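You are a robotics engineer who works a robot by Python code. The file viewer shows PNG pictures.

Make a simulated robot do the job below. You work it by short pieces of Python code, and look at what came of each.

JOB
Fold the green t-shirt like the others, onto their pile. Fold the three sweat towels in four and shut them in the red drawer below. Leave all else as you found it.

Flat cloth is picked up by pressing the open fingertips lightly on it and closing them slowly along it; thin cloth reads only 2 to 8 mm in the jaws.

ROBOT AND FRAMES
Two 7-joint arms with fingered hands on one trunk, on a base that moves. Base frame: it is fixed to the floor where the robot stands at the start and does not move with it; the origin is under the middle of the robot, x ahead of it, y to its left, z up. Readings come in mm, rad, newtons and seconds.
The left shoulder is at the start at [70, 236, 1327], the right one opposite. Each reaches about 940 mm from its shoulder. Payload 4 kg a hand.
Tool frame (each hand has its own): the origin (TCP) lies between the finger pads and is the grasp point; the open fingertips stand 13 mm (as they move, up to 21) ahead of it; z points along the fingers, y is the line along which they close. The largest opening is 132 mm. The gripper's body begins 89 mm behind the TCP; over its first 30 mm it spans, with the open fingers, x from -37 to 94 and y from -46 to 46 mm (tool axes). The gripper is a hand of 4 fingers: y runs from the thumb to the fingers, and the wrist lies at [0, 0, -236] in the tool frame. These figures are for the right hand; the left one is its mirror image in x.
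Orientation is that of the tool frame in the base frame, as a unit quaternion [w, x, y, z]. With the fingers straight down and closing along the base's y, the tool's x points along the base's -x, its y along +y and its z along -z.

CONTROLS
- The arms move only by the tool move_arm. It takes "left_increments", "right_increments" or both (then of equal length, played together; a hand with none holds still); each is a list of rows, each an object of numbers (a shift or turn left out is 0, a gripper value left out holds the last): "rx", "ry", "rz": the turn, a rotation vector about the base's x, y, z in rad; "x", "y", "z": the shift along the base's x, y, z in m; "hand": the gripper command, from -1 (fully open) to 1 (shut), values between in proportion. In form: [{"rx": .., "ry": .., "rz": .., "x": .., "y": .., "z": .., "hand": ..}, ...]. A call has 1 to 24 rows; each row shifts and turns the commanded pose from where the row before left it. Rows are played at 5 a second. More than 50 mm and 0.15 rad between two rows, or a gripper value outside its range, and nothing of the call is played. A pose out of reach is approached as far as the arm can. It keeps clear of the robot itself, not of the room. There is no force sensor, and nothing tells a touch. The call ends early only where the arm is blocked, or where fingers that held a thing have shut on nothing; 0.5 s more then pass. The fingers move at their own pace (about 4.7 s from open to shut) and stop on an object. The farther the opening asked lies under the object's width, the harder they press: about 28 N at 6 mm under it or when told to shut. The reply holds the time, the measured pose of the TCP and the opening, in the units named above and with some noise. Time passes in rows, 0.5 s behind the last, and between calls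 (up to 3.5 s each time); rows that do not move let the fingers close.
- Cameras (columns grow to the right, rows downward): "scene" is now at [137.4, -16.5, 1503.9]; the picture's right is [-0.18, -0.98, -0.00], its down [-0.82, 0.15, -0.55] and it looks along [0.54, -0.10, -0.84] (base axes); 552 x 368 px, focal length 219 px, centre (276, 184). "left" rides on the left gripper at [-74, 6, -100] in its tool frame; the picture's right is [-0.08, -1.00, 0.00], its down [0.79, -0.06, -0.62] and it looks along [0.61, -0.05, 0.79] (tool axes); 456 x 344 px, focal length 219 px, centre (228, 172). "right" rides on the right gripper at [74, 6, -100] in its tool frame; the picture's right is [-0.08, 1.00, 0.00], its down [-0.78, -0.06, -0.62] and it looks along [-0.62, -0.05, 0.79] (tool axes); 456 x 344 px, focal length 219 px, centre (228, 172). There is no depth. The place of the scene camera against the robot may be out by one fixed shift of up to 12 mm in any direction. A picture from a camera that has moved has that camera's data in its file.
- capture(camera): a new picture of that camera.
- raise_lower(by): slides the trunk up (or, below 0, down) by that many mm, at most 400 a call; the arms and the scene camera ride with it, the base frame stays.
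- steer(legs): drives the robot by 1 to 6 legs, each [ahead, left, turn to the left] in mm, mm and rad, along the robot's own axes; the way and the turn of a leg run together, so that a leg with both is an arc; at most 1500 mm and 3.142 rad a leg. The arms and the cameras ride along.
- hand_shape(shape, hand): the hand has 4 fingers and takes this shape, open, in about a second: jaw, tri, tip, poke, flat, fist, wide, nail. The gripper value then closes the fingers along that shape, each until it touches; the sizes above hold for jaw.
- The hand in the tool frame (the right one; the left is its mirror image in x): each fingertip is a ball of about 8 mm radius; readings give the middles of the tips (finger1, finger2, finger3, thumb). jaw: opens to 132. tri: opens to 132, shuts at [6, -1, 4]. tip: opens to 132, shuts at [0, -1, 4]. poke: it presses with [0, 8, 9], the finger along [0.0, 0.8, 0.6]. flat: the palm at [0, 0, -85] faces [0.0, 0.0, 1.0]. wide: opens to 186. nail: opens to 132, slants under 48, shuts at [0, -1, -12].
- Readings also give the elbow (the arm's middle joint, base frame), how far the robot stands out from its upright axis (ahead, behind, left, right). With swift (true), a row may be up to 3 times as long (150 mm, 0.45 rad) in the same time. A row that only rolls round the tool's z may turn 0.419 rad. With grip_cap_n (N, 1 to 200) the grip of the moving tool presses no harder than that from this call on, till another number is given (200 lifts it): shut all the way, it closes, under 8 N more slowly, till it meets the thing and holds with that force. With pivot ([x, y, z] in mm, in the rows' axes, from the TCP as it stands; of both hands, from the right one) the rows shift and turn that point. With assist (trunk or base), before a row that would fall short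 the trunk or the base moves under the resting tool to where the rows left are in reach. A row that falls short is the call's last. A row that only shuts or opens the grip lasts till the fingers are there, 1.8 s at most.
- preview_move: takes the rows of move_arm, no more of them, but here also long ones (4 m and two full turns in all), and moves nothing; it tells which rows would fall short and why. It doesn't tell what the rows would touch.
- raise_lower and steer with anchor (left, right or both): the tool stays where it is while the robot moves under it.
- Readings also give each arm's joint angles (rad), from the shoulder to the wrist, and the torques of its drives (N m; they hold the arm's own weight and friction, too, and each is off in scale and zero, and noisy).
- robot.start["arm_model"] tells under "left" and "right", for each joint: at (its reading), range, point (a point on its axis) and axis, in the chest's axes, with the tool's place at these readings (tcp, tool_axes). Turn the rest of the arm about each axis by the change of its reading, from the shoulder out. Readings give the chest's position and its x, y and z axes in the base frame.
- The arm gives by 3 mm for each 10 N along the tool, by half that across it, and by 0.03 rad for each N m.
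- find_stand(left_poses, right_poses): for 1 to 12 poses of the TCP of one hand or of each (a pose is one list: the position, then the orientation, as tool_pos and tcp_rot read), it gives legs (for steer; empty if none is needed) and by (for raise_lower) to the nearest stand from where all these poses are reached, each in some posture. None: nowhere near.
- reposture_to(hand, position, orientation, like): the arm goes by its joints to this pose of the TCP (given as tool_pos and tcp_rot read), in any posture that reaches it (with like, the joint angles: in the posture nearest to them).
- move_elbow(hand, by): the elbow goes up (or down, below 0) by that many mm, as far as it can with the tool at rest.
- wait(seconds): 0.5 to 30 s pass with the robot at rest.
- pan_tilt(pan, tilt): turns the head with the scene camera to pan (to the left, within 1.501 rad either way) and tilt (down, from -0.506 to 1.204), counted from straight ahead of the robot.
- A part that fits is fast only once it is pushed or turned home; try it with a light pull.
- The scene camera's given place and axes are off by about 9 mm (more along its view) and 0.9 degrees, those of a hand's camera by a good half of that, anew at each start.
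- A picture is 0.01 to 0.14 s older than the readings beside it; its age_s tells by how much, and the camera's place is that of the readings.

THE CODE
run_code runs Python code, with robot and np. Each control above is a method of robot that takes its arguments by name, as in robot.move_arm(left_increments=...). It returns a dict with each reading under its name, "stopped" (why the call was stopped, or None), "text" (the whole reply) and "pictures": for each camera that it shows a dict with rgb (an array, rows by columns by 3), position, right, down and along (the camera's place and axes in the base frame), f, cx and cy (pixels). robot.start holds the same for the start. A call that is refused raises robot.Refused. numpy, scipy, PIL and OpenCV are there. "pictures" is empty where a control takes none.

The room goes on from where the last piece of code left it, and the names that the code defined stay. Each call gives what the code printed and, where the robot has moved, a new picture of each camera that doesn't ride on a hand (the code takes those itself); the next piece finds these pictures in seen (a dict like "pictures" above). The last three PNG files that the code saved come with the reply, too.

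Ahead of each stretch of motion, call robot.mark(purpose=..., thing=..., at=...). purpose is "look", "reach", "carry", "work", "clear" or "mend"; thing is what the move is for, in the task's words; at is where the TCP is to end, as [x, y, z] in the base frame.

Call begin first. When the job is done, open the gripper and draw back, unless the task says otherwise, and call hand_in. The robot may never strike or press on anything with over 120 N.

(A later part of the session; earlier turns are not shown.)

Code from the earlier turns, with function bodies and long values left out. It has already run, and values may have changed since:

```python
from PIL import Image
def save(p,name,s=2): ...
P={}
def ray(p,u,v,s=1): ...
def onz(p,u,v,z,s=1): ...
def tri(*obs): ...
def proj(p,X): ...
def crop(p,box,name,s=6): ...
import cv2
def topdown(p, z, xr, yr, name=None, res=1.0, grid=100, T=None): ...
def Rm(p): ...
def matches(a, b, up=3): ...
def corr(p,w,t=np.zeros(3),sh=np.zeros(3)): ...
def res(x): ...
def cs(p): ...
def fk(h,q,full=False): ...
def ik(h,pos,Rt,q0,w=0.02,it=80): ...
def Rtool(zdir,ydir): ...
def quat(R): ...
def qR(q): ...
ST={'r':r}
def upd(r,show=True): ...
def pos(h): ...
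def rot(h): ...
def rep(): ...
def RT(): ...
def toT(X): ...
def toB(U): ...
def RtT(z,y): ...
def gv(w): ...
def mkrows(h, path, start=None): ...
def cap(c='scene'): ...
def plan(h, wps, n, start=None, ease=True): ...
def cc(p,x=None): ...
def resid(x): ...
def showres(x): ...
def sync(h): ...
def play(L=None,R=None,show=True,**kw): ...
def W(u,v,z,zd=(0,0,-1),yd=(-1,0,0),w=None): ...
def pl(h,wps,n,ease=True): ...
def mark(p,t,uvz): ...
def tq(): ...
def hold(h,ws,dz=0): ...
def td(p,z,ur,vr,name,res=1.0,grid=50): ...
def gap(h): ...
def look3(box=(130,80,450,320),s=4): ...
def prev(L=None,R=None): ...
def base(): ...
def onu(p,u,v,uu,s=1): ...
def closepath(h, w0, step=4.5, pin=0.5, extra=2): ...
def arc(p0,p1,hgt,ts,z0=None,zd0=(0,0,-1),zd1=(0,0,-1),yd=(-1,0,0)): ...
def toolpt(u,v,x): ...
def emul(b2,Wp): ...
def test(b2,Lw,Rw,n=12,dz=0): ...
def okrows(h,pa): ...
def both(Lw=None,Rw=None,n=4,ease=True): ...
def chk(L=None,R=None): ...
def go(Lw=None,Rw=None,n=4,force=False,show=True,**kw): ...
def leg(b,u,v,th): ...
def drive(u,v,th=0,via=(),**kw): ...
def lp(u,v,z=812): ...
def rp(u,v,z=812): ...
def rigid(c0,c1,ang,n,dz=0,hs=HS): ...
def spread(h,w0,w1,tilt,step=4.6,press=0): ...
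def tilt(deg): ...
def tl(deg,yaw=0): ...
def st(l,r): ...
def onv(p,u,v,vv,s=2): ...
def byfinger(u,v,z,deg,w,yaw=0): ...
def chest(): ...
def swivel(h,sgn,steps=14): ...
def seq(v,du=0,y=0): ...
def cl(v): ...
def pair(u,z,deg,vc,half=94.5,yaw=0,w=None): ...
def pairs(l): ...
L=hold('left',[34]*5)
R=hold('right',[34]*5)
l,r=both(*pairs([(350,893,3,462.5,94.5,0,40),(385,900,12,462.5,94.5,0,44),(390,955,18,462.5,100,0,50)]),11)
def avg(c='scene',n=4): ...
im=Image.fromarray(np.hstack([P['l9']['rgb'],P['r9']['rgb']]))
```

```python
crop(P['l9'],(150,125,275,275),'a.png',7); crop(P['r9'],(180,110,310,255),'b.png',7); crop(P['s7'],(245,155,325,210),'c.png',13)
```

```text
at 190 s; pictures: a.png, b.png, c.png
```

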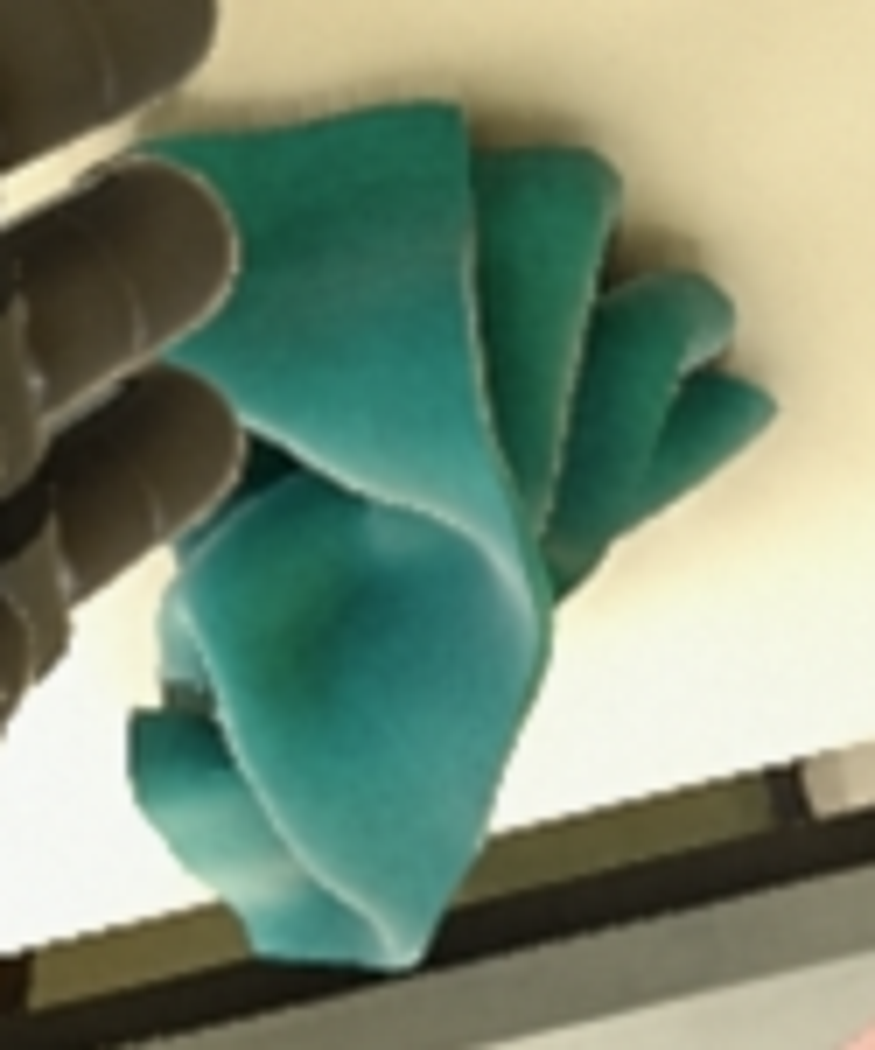

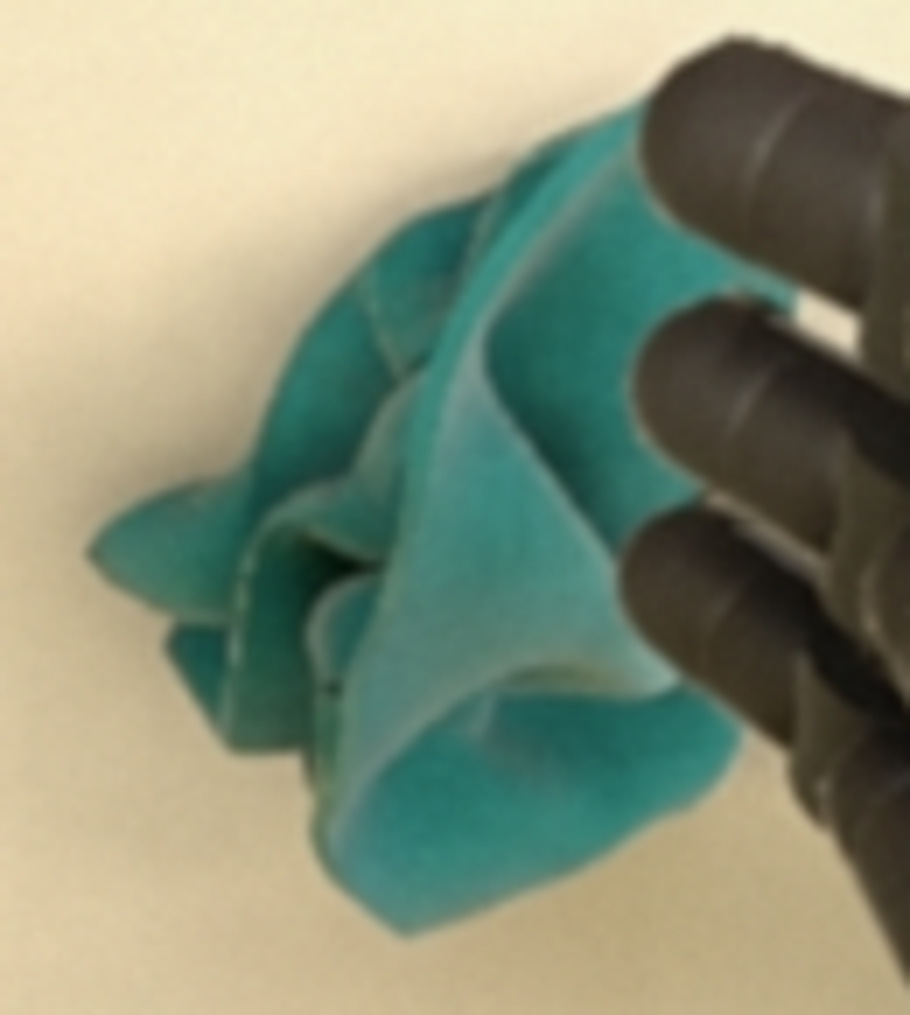

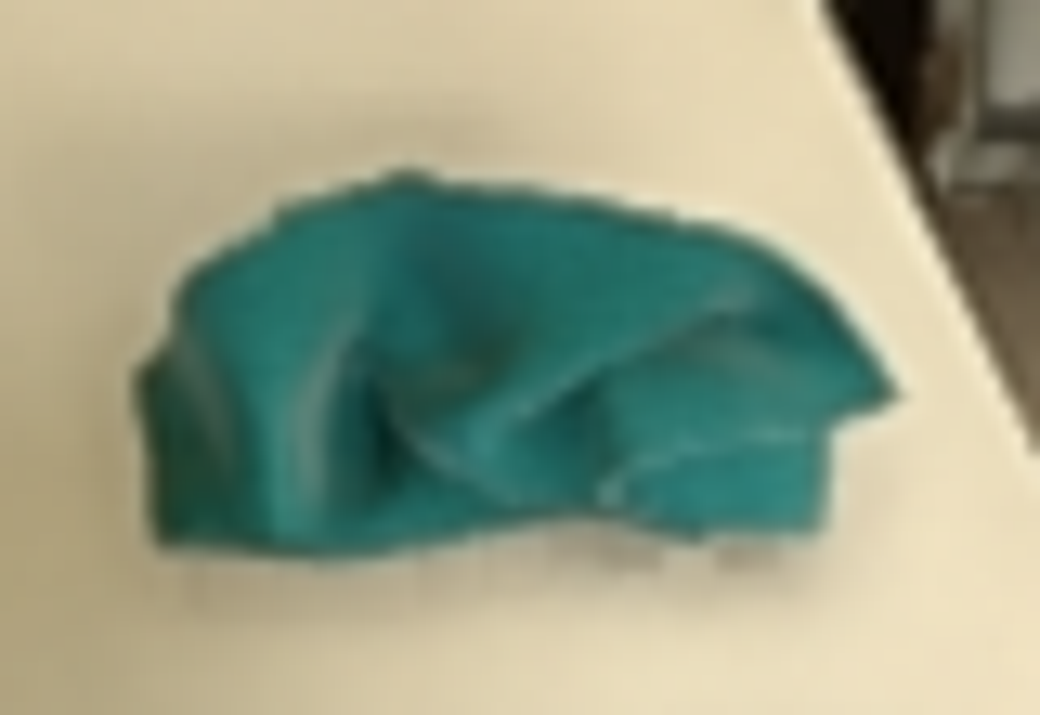

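```python
def cp(k,box0,s,uv): return (cc(P[k]),box0[0]+(uv[0]+.5)/s-.5,box0[1]+(uv[1]+.5)/s-.5,1)
def T3(*o):
    X,e=tri(*o); return toT(X).round(0),e
s7=lambda uv:cp('s7',(245,155),13,uv); s5=lambda uv:cp('s5',(390,180),7,uv); s6=lambda uv:cp('s6',(305,125),9,uv); l8=lambda uv:cp('l8',(195,220),9,uv); l9=lambda uv:cp('l9',(150,125),7,uv); r9=lambda uv:cp('r9',(180,110),7,uv)
print('C1',T3(s7((155,545)),s5((100,283)),s6((120,305)),l8((365,158))))
print('C2',T3(s7((825,530)),s5((543,415)),s6((540,368))),T3(s7((825,530)),s5((543,415)),s6((540,368)),l8((135,628))))
print('right tip',T3(s7((900,395)),s5((650,360)),s6((607,293)),l8((208,800))))
print('left fold',T3(s7((138,372)),s5((87,178)),l8((628,118)),l9((462,103))))
print('kink',T3(s7((605,495)),s5((430,352)),s6((413,310))))
print('last corner',T3(l9((778,405)),r9((88,552))),T3(l9((778,405)),r9((165,645))))
print('top',T3(l9((545,640)),l8((680,545)),r9((405,935))))
```

```text
C1 (array([475., 270., 814.]), [0.5, 0.8, 0.5, 0.6])
C2 (array([430.,  78., 814.]), [0.6, 0.5, 0.8]) (array([427.,  80., 818.]), [0.9, 1.8, 0.4, 0.7])
right tip (array([440.,  57., 857.]), [1.7, 1.2, 1.7, 1.4])
left fold (array([540., 262., 812.]), [0.7, 2.5, 0.2, 2.9])
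kink (array([438., 145., 846.]), [0.8, 0.5, 0.9])
last corner (array([599., 158., 813.]), [0.4, 0.4]) (array([589., 177., 829.]), [6.0, 6.0])
top (array([529., 202., 891.]), [9.2, 6.9, 6.5])
at 190 s; pictures: none, as the robot has not moved
```

```python
mark('reach','teal sweat towel',[440,255,870])
go([W(470,285,935,w=46,**tl(30,-14)),W(432,256,872,w=46,**tl(40,-14))],None,8)
P['l']=avg('left'); save(P['l'],'a.png',3)
```

```text
t 193.0 stop None base [489.4, -38.6, -0.351] chest z 1324.7
  left uvz [432.8 256.9 872.7] w 45.1 z [ 0.62 -0.16 -0.77] y [-0.74  0.19 -0.64] q [ 1.56  0.2  -2.21  1.76 -0.9  -0.83 -0.07]
  right uvz [466.3  24.4 974.5] w 58.8 z [ 0.17 -0.04 -0.98] y [-0.95  0.24 -0.17] q [ 1.77  0.37 -2.08  1.31 -1.09  0.14 -0.6 ]
  err {'left': [0.8, 0.9, 0.7]}
at 193 s; pictures: scene, a.png
```

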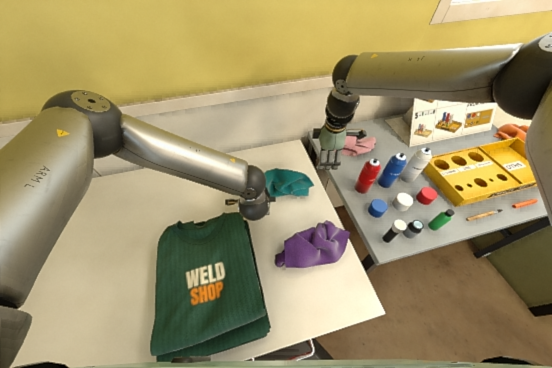

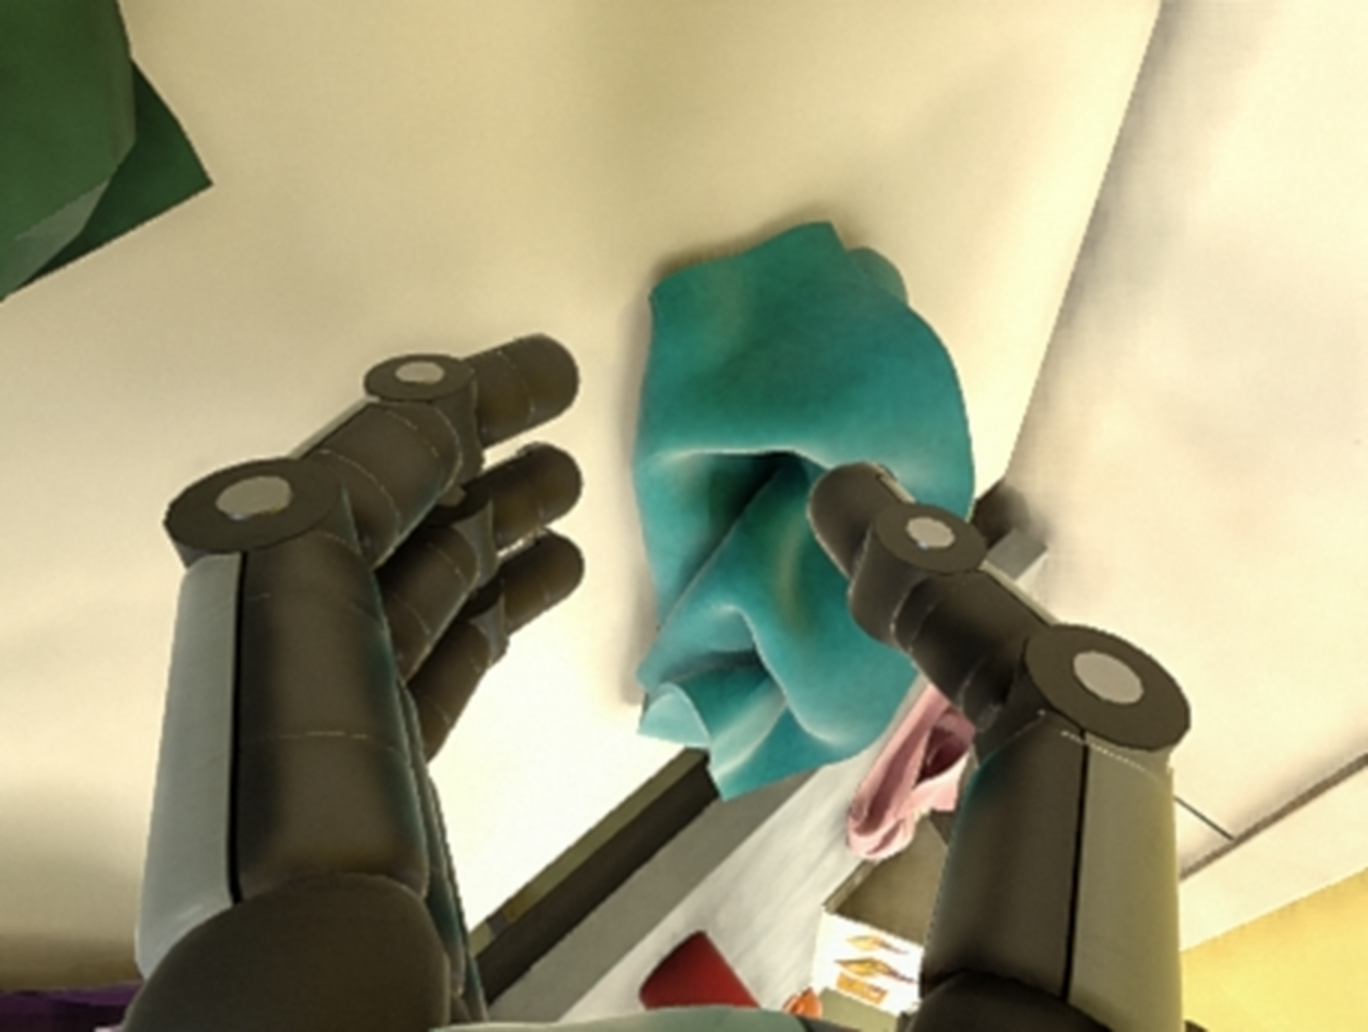

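```python
def hue_mask(rgb,col):
    h=cv2.cvtColor(rgb,cv2.COLOR_RGB2HSV).astype(float); H=h[...,0]*2; S=h[...,1]
    if col=='teal': return (H>150)&(H<200)&(S>70)
    if col=='purple': return (H>255)&(H<325)&(S>50)
    if col=='orange': return (H>5)&(H<32)&(S>140)&(h[...,2]>110)
def edge_depth(pa,uv,s,pb,col,zs=np.arange(800,900,.5)):
    A,B=cc(pa),cc(pb); big=cv2.resize(pb['rgb'],None,fx=4,fy=4,interpolation=cv2.INTER_CUBIC); m=hue_mask(big,col); prev=None; out=[]
    for z in zs:
        X=onz(A,*uv,z,s); q=((proj(B,X)+.5)*4).astype(int)
        v=bool(0<=q[1]<m.shape[0] and 0<=q[0]<m.shape[1] and m[q[1],q[0]])
        if prev is not None and v!=prev: out.append(toT(X).round(0).tolist())
        prev=v
    return out
for uv in[(650,293),(647,340),(642,400),(633,465),(645,545),(660,625)]:
    print(uv,edge_depth(P['l'],uv,3,P['s7'],'teal'),edge_depth(P['l'],uv,3,P['s6'],'teal'))
print(T3((cc(P['l']),650,293,3),s7((155,545)),l8((365,158))))
```

```text
(650, 293) [] []
(647, 340) [] []
(642, 400) [] [[438.0, 268.0, 852.0], [438.0, 268.0, 852.0], [436.0, 271.0, 856.0], [435.0, 273.0, 858.0]]
(633, 465) [] [[445.0, 230.0, 829.0], [444.0, 233.0, 832.0], [443.0, 234.0, 832.0], [442.0, 237.0, 836.0], [441.0, 238.0, 836.0], [438.0, 244.0, 842.0], [437.0, 245.0, 844.0], [419.0, 281.0, 879.0]]
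(645, 545) [] [[447.0, 190.0, 822.0], [409.0, 285.0, 896.0]]
(660, 625) [[448.0, 134.0, 816.0], [429.0, 198.0, 854.0], [428.0, 200.0, 856.0], [426.0, 206.0, 860.0], [426.0, 207.0, 860.0], [425.0, 210.0, 862.0], [422.0, 222.0, 869.0], [421.0, 224.0, 870.0], [420.0, 227.0, 872.0], [420.0, 228.0, 872.0], [420.0, 229.0, 873.0]] [[450.0, 128.0, 812.0], [446.0, 143.0, 821.0], [445.0, 145.0, 822.0], [444.0, 149.0, 824.0]]
(array([473., 268., 814.]), [4.9, 3.0, 2.3])
at 193 s; pictures: none, as the robot has not moved
```

```python
print(T3((cc(P['l']),634,467,3),s7((305,555)),s5((208,322)),s6((213,328)),l8((262,328))))
print(T3((cc(P['l']),634,467,3),l8((262,328)),s5((208,322))))
print('ridge top',T3((cc(P['l']),800,458,3),l8((440,392)),s5((262,175))))
```

```text
(array([449., 230., 827.]), [4.1, 2.2, 2.5, 1.7, 1.5])
(array([449., 230., 826.]), [3.8, 1.6, 2.8])
ridge top (array([506., 201., 842.]), [6.8, 14.4, 20.9])
at 193 s; pictures: none, as the robot has not moved
```

```python
go([byfinger(437,260,818,48,44,-30),byfinger(455,250,813.5,48,44,-30),byfinger(474,239,813.5,48,44,-30)],None,9)
P['l']=cap('left'); save(P['l'],'a.png',3)
```

```text
t 195.2 stop None base [489.5, -38.6, -0.351] chest z 1324.7
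  left uvz [488.5 231.9 839.5] w 43.4 z [ 0.64 -0.37 -0.67] y [-0.58  0.34 -0.74] q [ 1.43  0.34 -2.29  1.6  -0.18 -0.8  -0.91]
  right uvz [466.4  24.6 974.4] w 58.8 z [ 0.17 -0.04 -0.98] y [-0.95  0.24 -0.17] q [ 1.77  0.37 -2.08  1.31 -1.09  0.14 -0.6 ]
  err {'left': [0.3, 1.1, 0.4]}
at 195 s; pictures: scene, a.png
```

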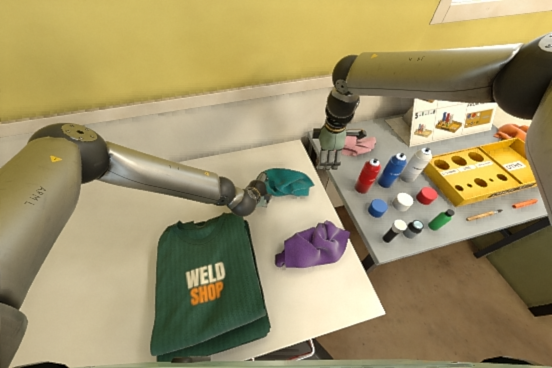

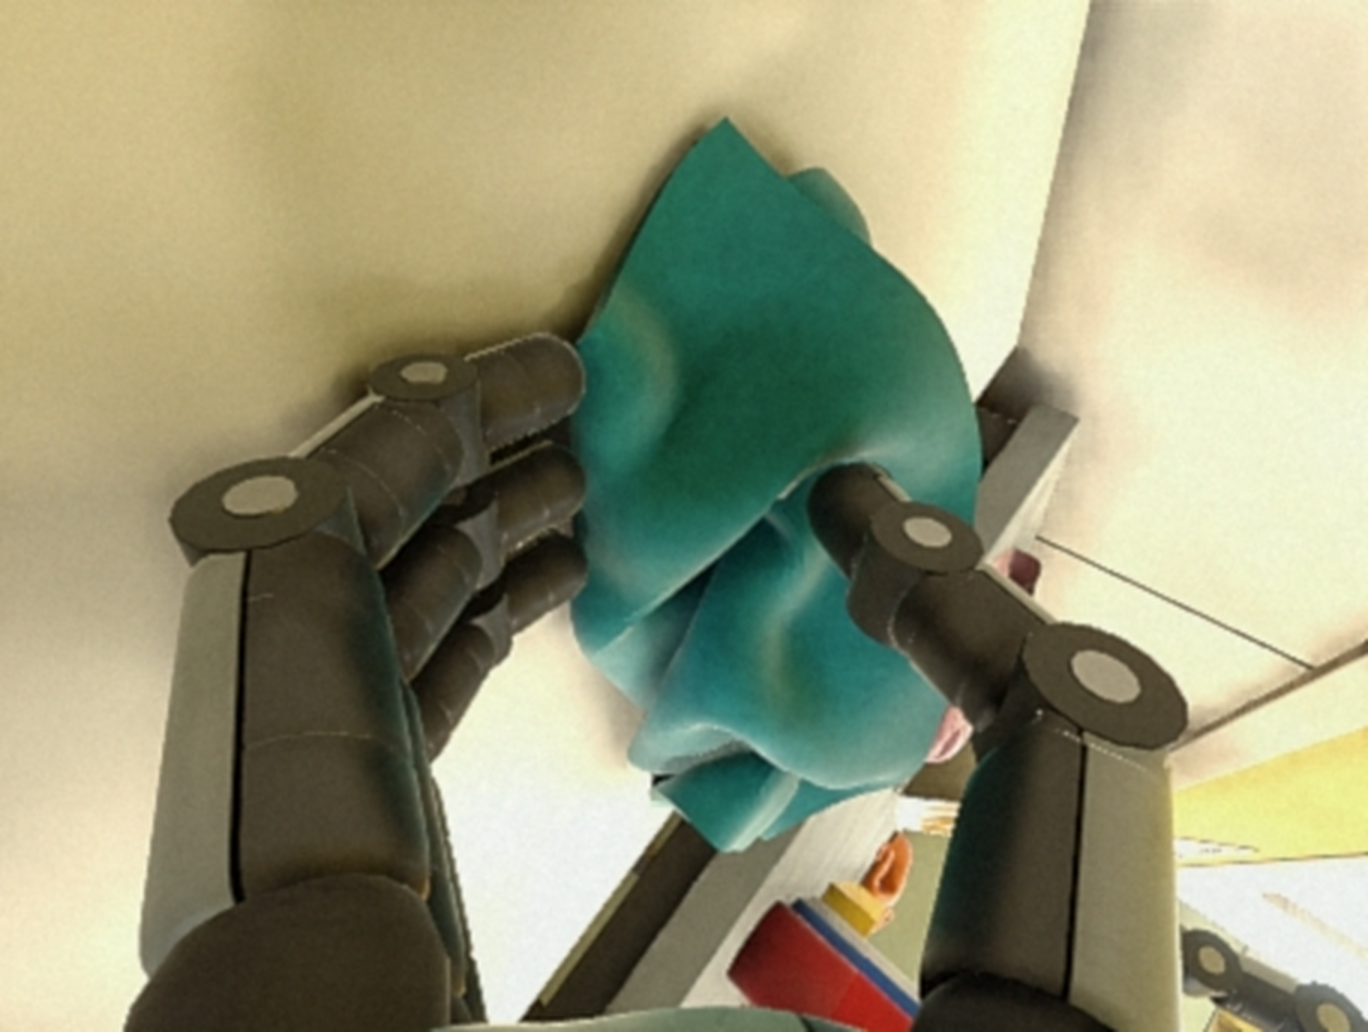

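```python
P['r']=cap('right'); P['s']=avg(); crop(P['s'],(245,155,325,215),'a.png',13); save(P['r'],'b.png',2)
print([toT(onz(cc(P['l']),727,118,z,3)).round(0) for z in(808,812,820,830)])
print([toT(onz(cc(P['l']),585,340,z,3)).round(0) for z in(808,812,820)])
```

```text
[array([551., 264., 808.]), array([547., 267., 812.]), array([539., 274., 820.]), array([529., 282., 830.])]
[array([500., 251., 808.]), array([498., 255., 812.]), array([495., 263., 820.])]
at 195 s; pictures: a.png, b.png
```

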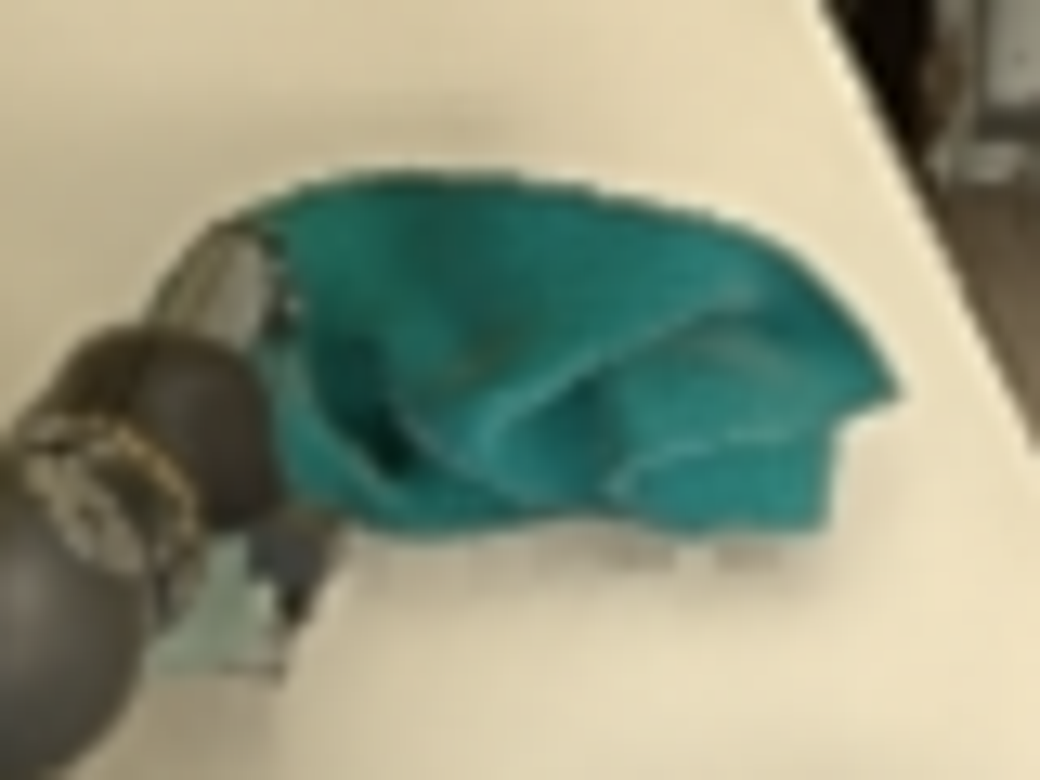

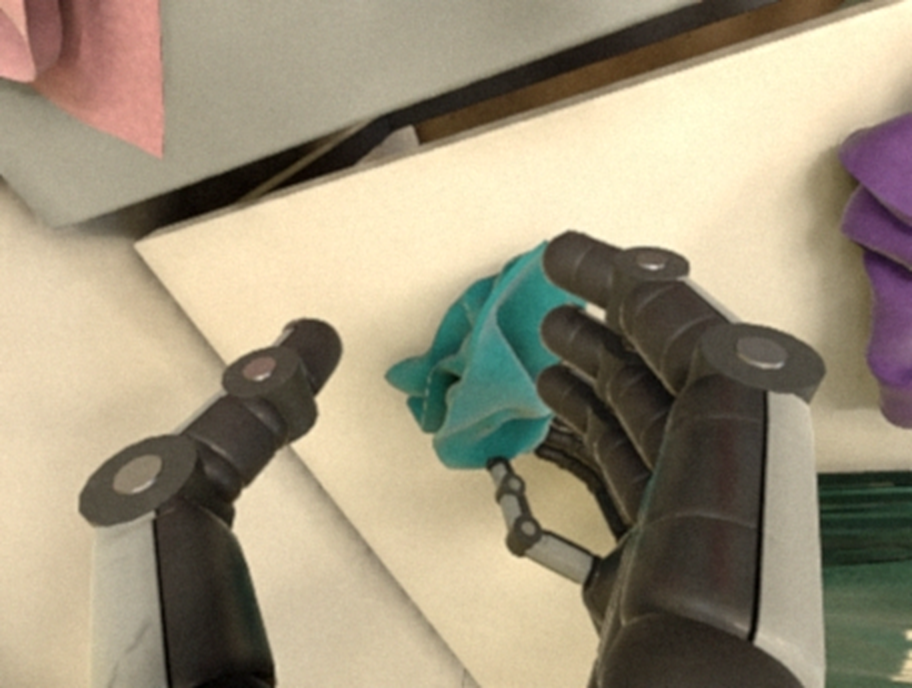

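```python
mark('mend','corner of the teal sweat towel',[525,270,840])
go([byfinger(465,268,835,46,44,-45),byfinger(500,292,830,46,44,-68),byfinger(522,282,815,48,44,-76)],None,9)
P['l']=cap('left'); save(P['l'],'a.png',3)
```

```text
t 197.7 stop None base [489.5, -38.6, -0.351] chest z 1325.2
  left uvz [526.7 266.9 840.7] w 43.4 z [ 0.18 -0.72 -0.67] y [-0.16  0.65 -0.74] q [ 1.34  0.56 -2.14  1.26 -0.04  0.24 -1.79]
  right uvz [466.6  24.9 974.4] w 58.8 z [ 0.17 -0.04 -0.98] y [-0.95  0.24 -0.17] q [ 1.77  0.37 -2.08  1.31 -1.08  0.14 -0.6 ]
  err {'left': [0.7, 0.8, 0.1]}
at 198 s; pictures: scene, a.png
```

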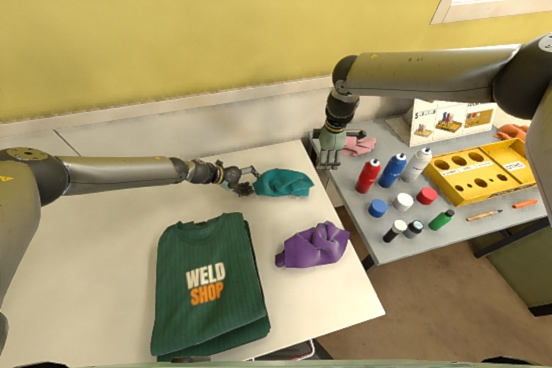

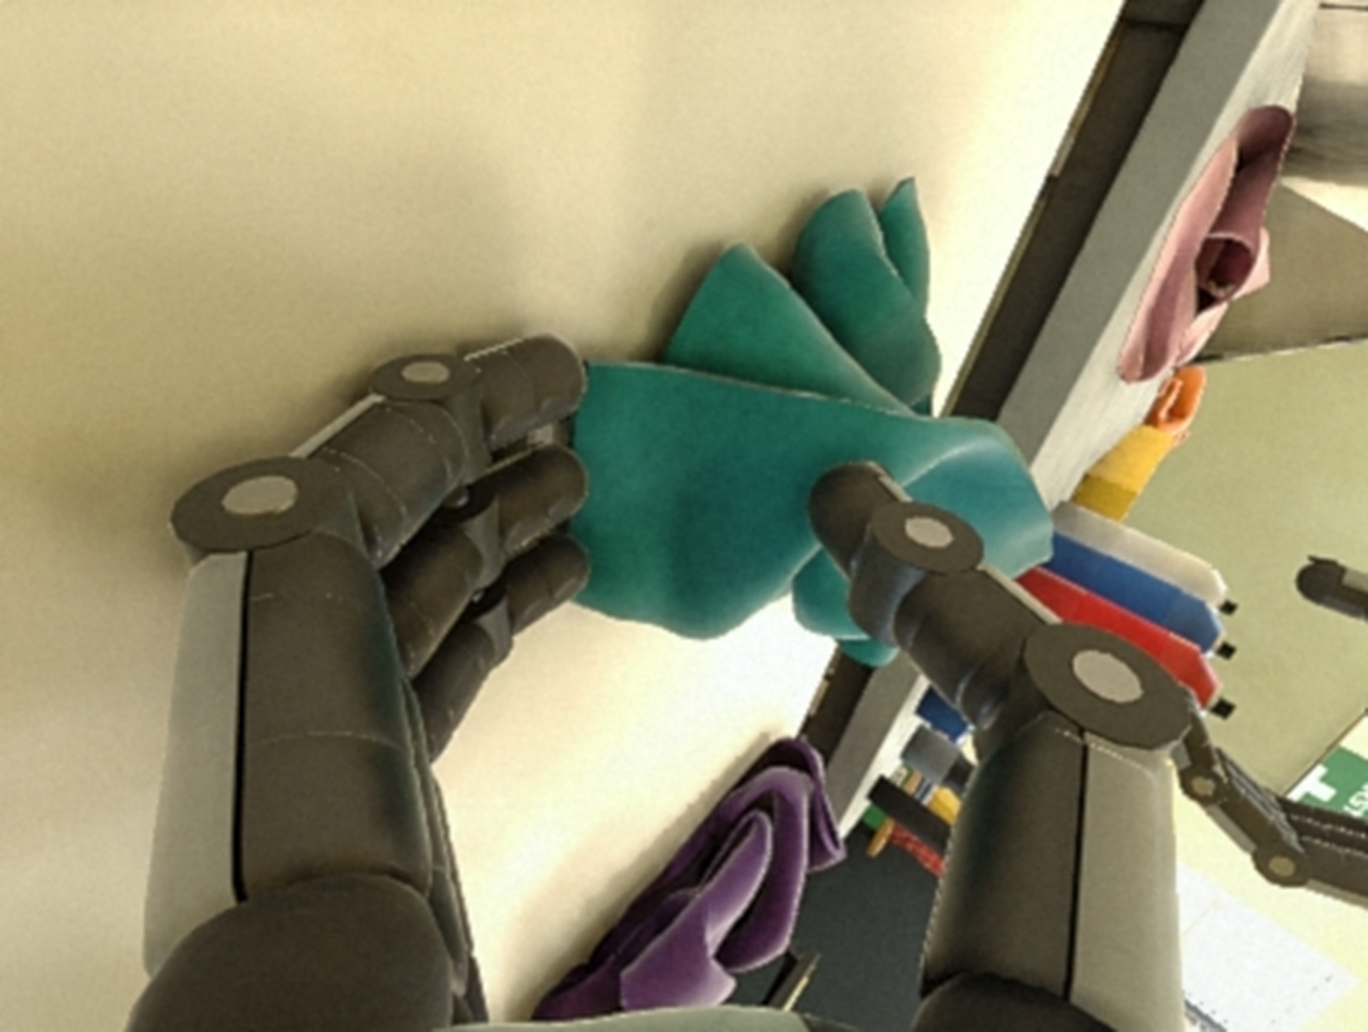

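```python
print([toT(onz(cc(P['l']),587,362,z,3)).round(0) for z in(806,809,812,816,820)])
go([byfinger(524,276,811.5,50,44,-76),byfinger(529,254,811.5,50,44,-76)],None,7)
P['l']=cap('left'); save(P['l'],'a.png',3)
```

```text
[array([543., 268., 806.]), array([544., 271., 809.]), array([546., 274., 812.]), array([547., 278., 816.]), array([549., 282., 820.])]
t 199.4 stop None base [489.5, -38.6, -0.351] chest z 1325.2
  left uvz [533.2 240.5 838.9] w 43.1 z [ 0.18 -0.74 -0.65] y [-0.16  0.63 -0.76] q [ 1.31  0.5  -2.11  1.18 -0.02  0.26 -1.78]
  right uvz [466.5  24.9 974.5] w 58.8 z [ 0.17 -0.04 -0.98] y [-0.95  0.24 -0.17] q [ 1.77  0.37 -2.08  1.31 -1.08  0.14 -0.6 ]
  err {'left': [0.5, 1.5, 1.2]}
at 199 s; pictures: scene, a.png
```

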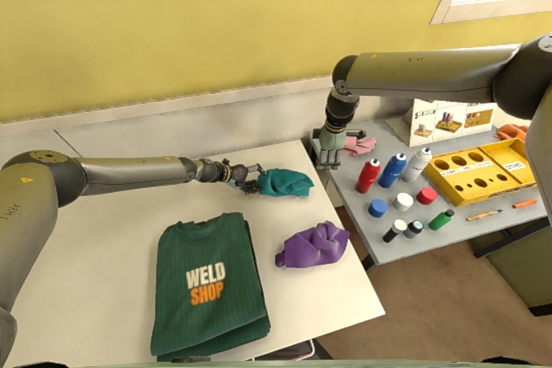

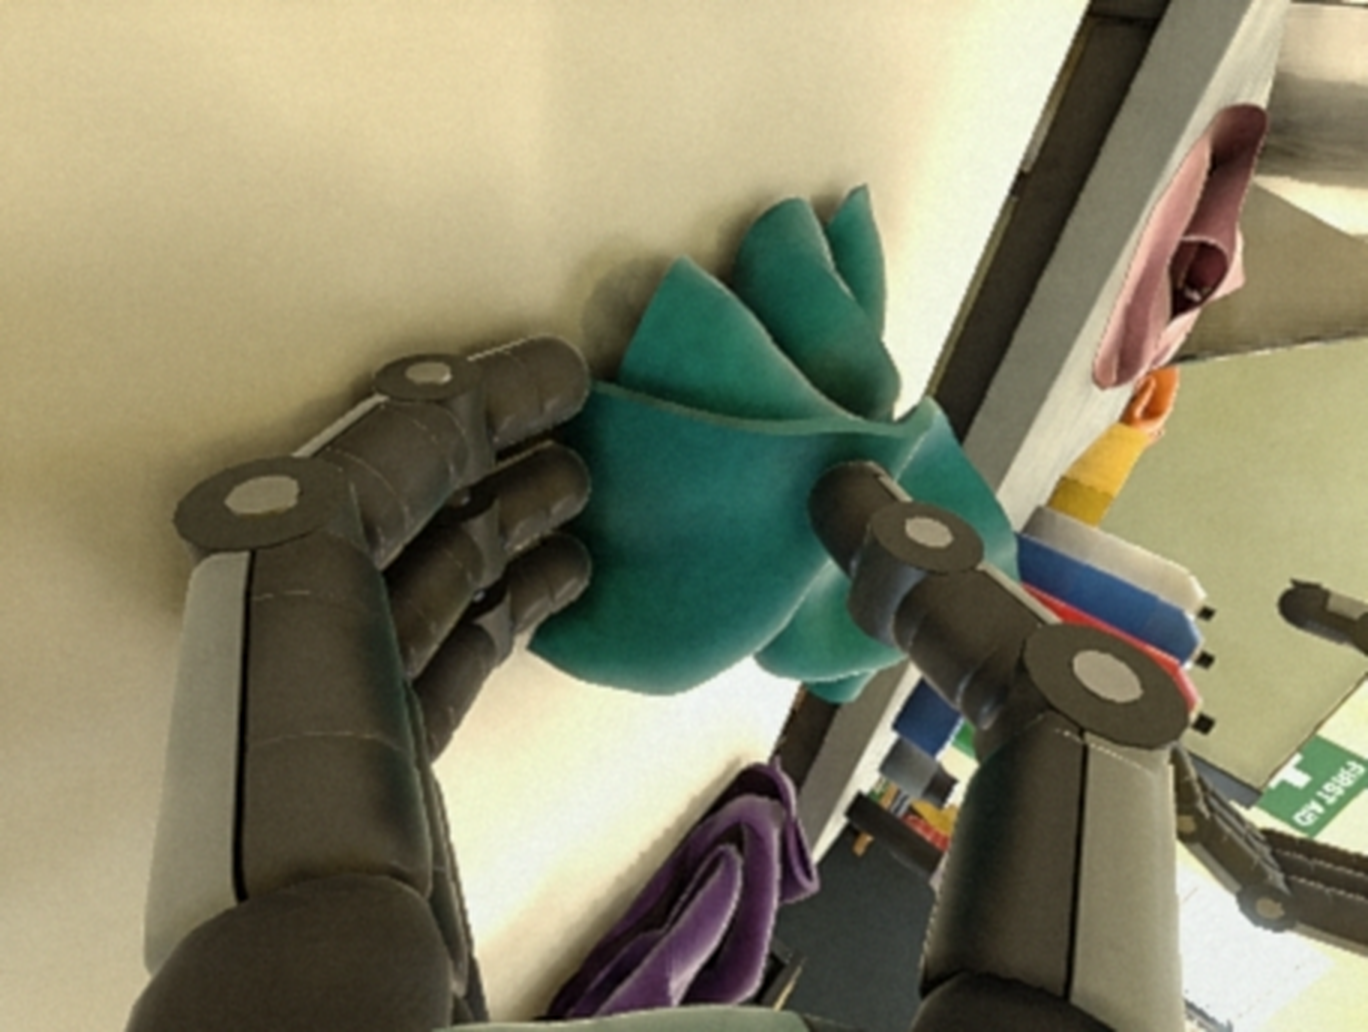

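```python
ws=list(np.linspace(40,0,10))+[0,0]; o=[]
for i,w in enumerate(ws):
    p,R,_=byfinger(529+.1*i,254-.5*i,811.8,50-1.2*min(i,9),max(w,4),-76); o.append((p,R,w))
play(o); print(gap('left'),ST['r']['left_fingertips'])
P['l']=cap('left'); save(P['l'],'a.png',3)
```

```text
t 202.5 stop None base [489.5, -38.6, -0.351] chest z 1325.3
  left uvz [532.2 245.8 824.3] w 7.6 z [ 0.16 -0.61 -0.77] y [-0.18  0.75 -0.63] q [ 1.38  0.42 -2.16  1.16 -0.2   0.22 -1.73]
  right uvz [466.   25.  974.7] w 58.8 z [ 0.17 -0.04 -0.98] y [-0.95  0.24 -0.17] q [ 1.77  0.37 -2.08  1.31 -1.08  0.14 -0.6 ]
  err {'left': [0.9, 1.7, 2.3]}
21.9 [[-23.9, 4.9, 2.6], [0.4, 14.0, 5.8], [22.8, 5.8, 2.7], [0.7, -7.3, 0.9]]
at 202 s; pictures: scene, a.png
```

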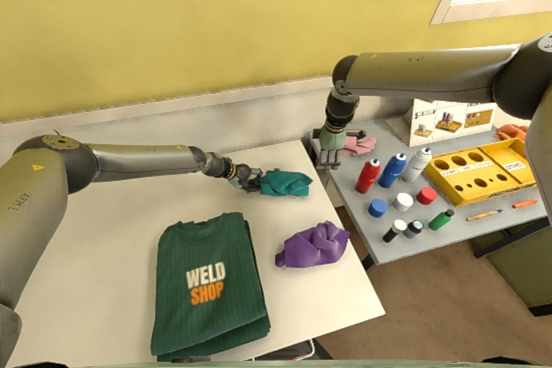

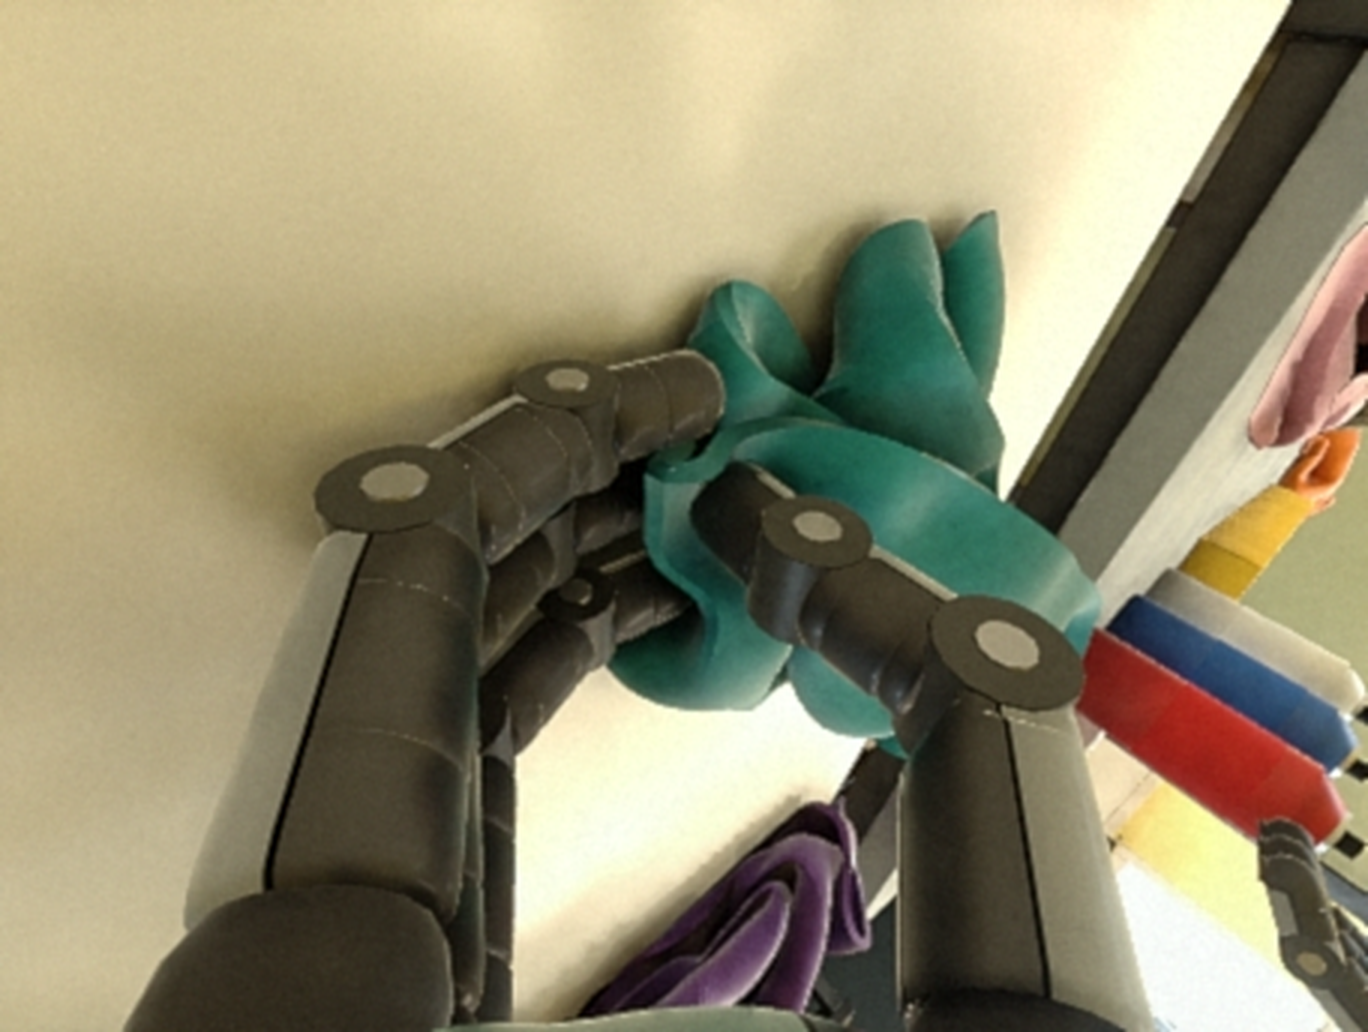

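```python
look3((100,60,460,300),3)
rep()
```

```text
t 202.5 stop None base [489.5, -38.6, -0.351] chest z 1325.3
  left uvz [532.2 245.8 824.3] w 7.6 z [ 0.16 -0.61 -0.77] y [-0.18  0.75 -0.63] q [ 1.38  0.42 -2.16  1.16 -0.2   0.22 -1.73]
  right uvz [466.   25.  974.7] w 58.8 z [ 0.17 -0.04 -0.98] y [-0.95  0.24 -0.17] q [ 1.77  0.37 -2.08  1.31 -1.08  0.14 -0.6 ]
at 202 s; pictures: a.png, b.png
```

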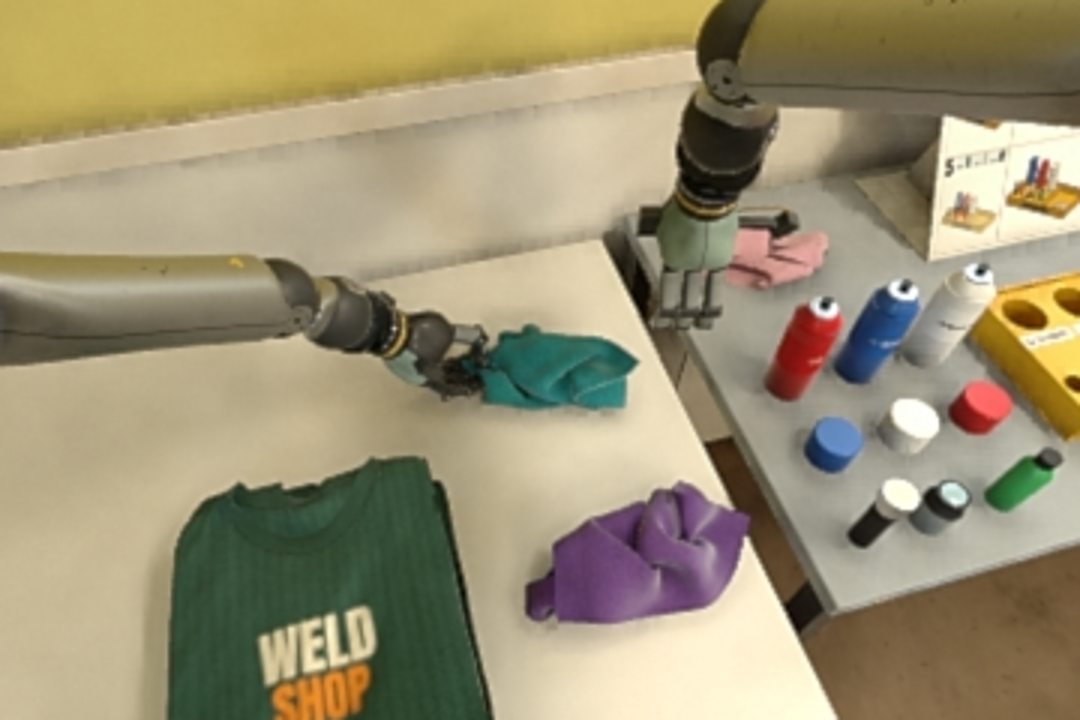

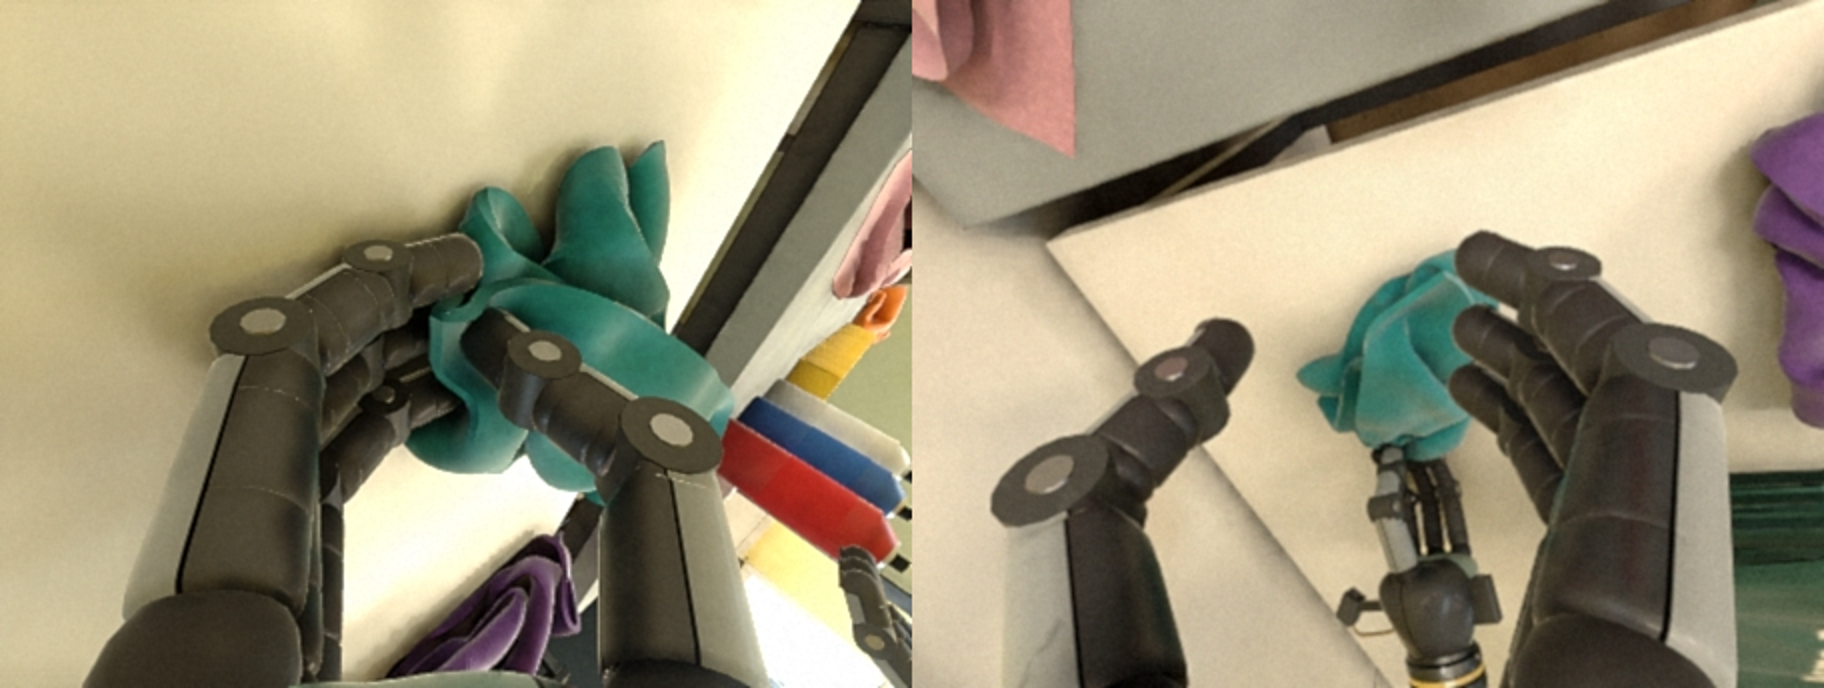

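```python
mark('carry','teal sweat towel',(530,260,1090))
zd=(0.3,-0.65,-0.7); yd=(-0.25,0.68,-0.7)
ok=go([W(533,240,900,(0.16,-0.61,-0.77),(-0.18,0.75,-0.63)),W(530,260,1090,zd,yd)],[W(420,-10,1080,**tl(25,10))],n=10)
print(ok,gap('left'))
look3((100,20,460,300),3)
```

```text
t 205.1 stop None base [489.4, -38.6, -0.351] chest z 1324.3
  left uvz [ 531.1  260.7 1090.6] w 6.2 z [ 0.3  -0.65 -0.7 ] y [-0.24  0.66 -0.71] q [ 1.85  0.74 -2.02  1.73 -0.49  0.06 -1.46]
  right uvz [ 419.6  -10.  1080.1] w 58.8 z [ 0.42  0.07 -0.9 ] y [-0.89 -0.16 -0.43] q [ 2.01  0.8  -2.06  1.82 -0.97  0.   -0.97]
  err {'left': [1.1, 0.7, 0.6], 'right': [-0.4, 0.0, 0.1]}
True 22.7
at 205 s; pictures: scene, a.png, b.png
```

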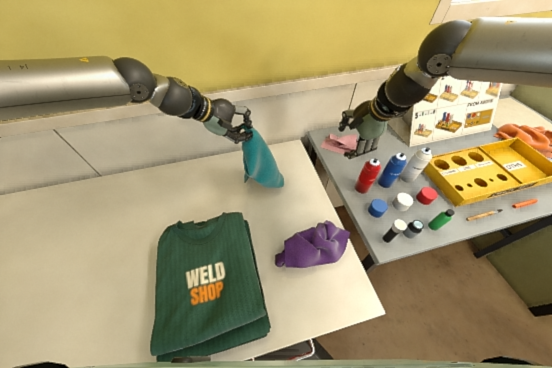

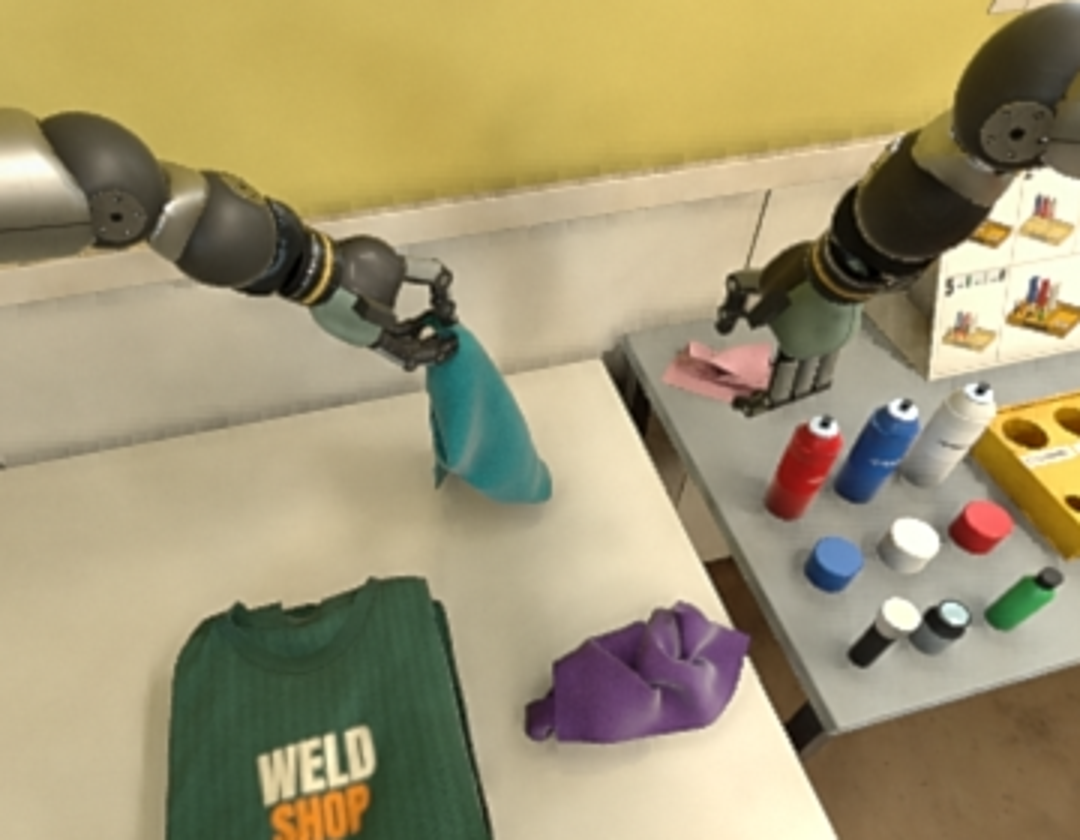

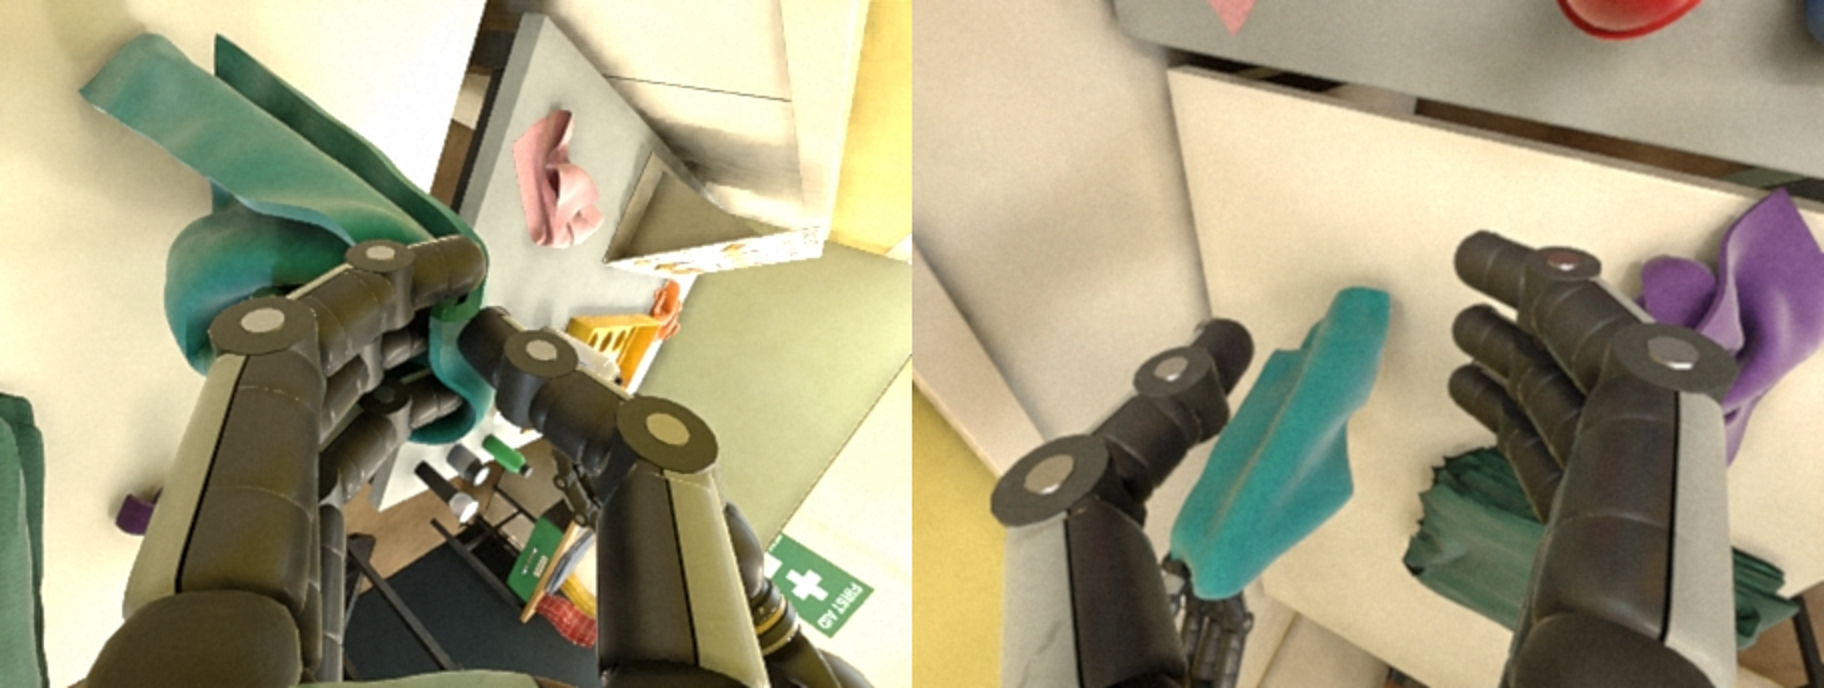

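```python
P['l']=avg('left'); P['r']=avg('right'); P['s']=avg()
crop(P['s'],(215,105,305,200),'a.png',10)
crop(P['l'],(20,0,270,230),'c.png',4)
crop(P['r'],(110,130,260,320),'d.png',5)
```

```text
at 207 s; pictures: a.png, c.png, d.png
```

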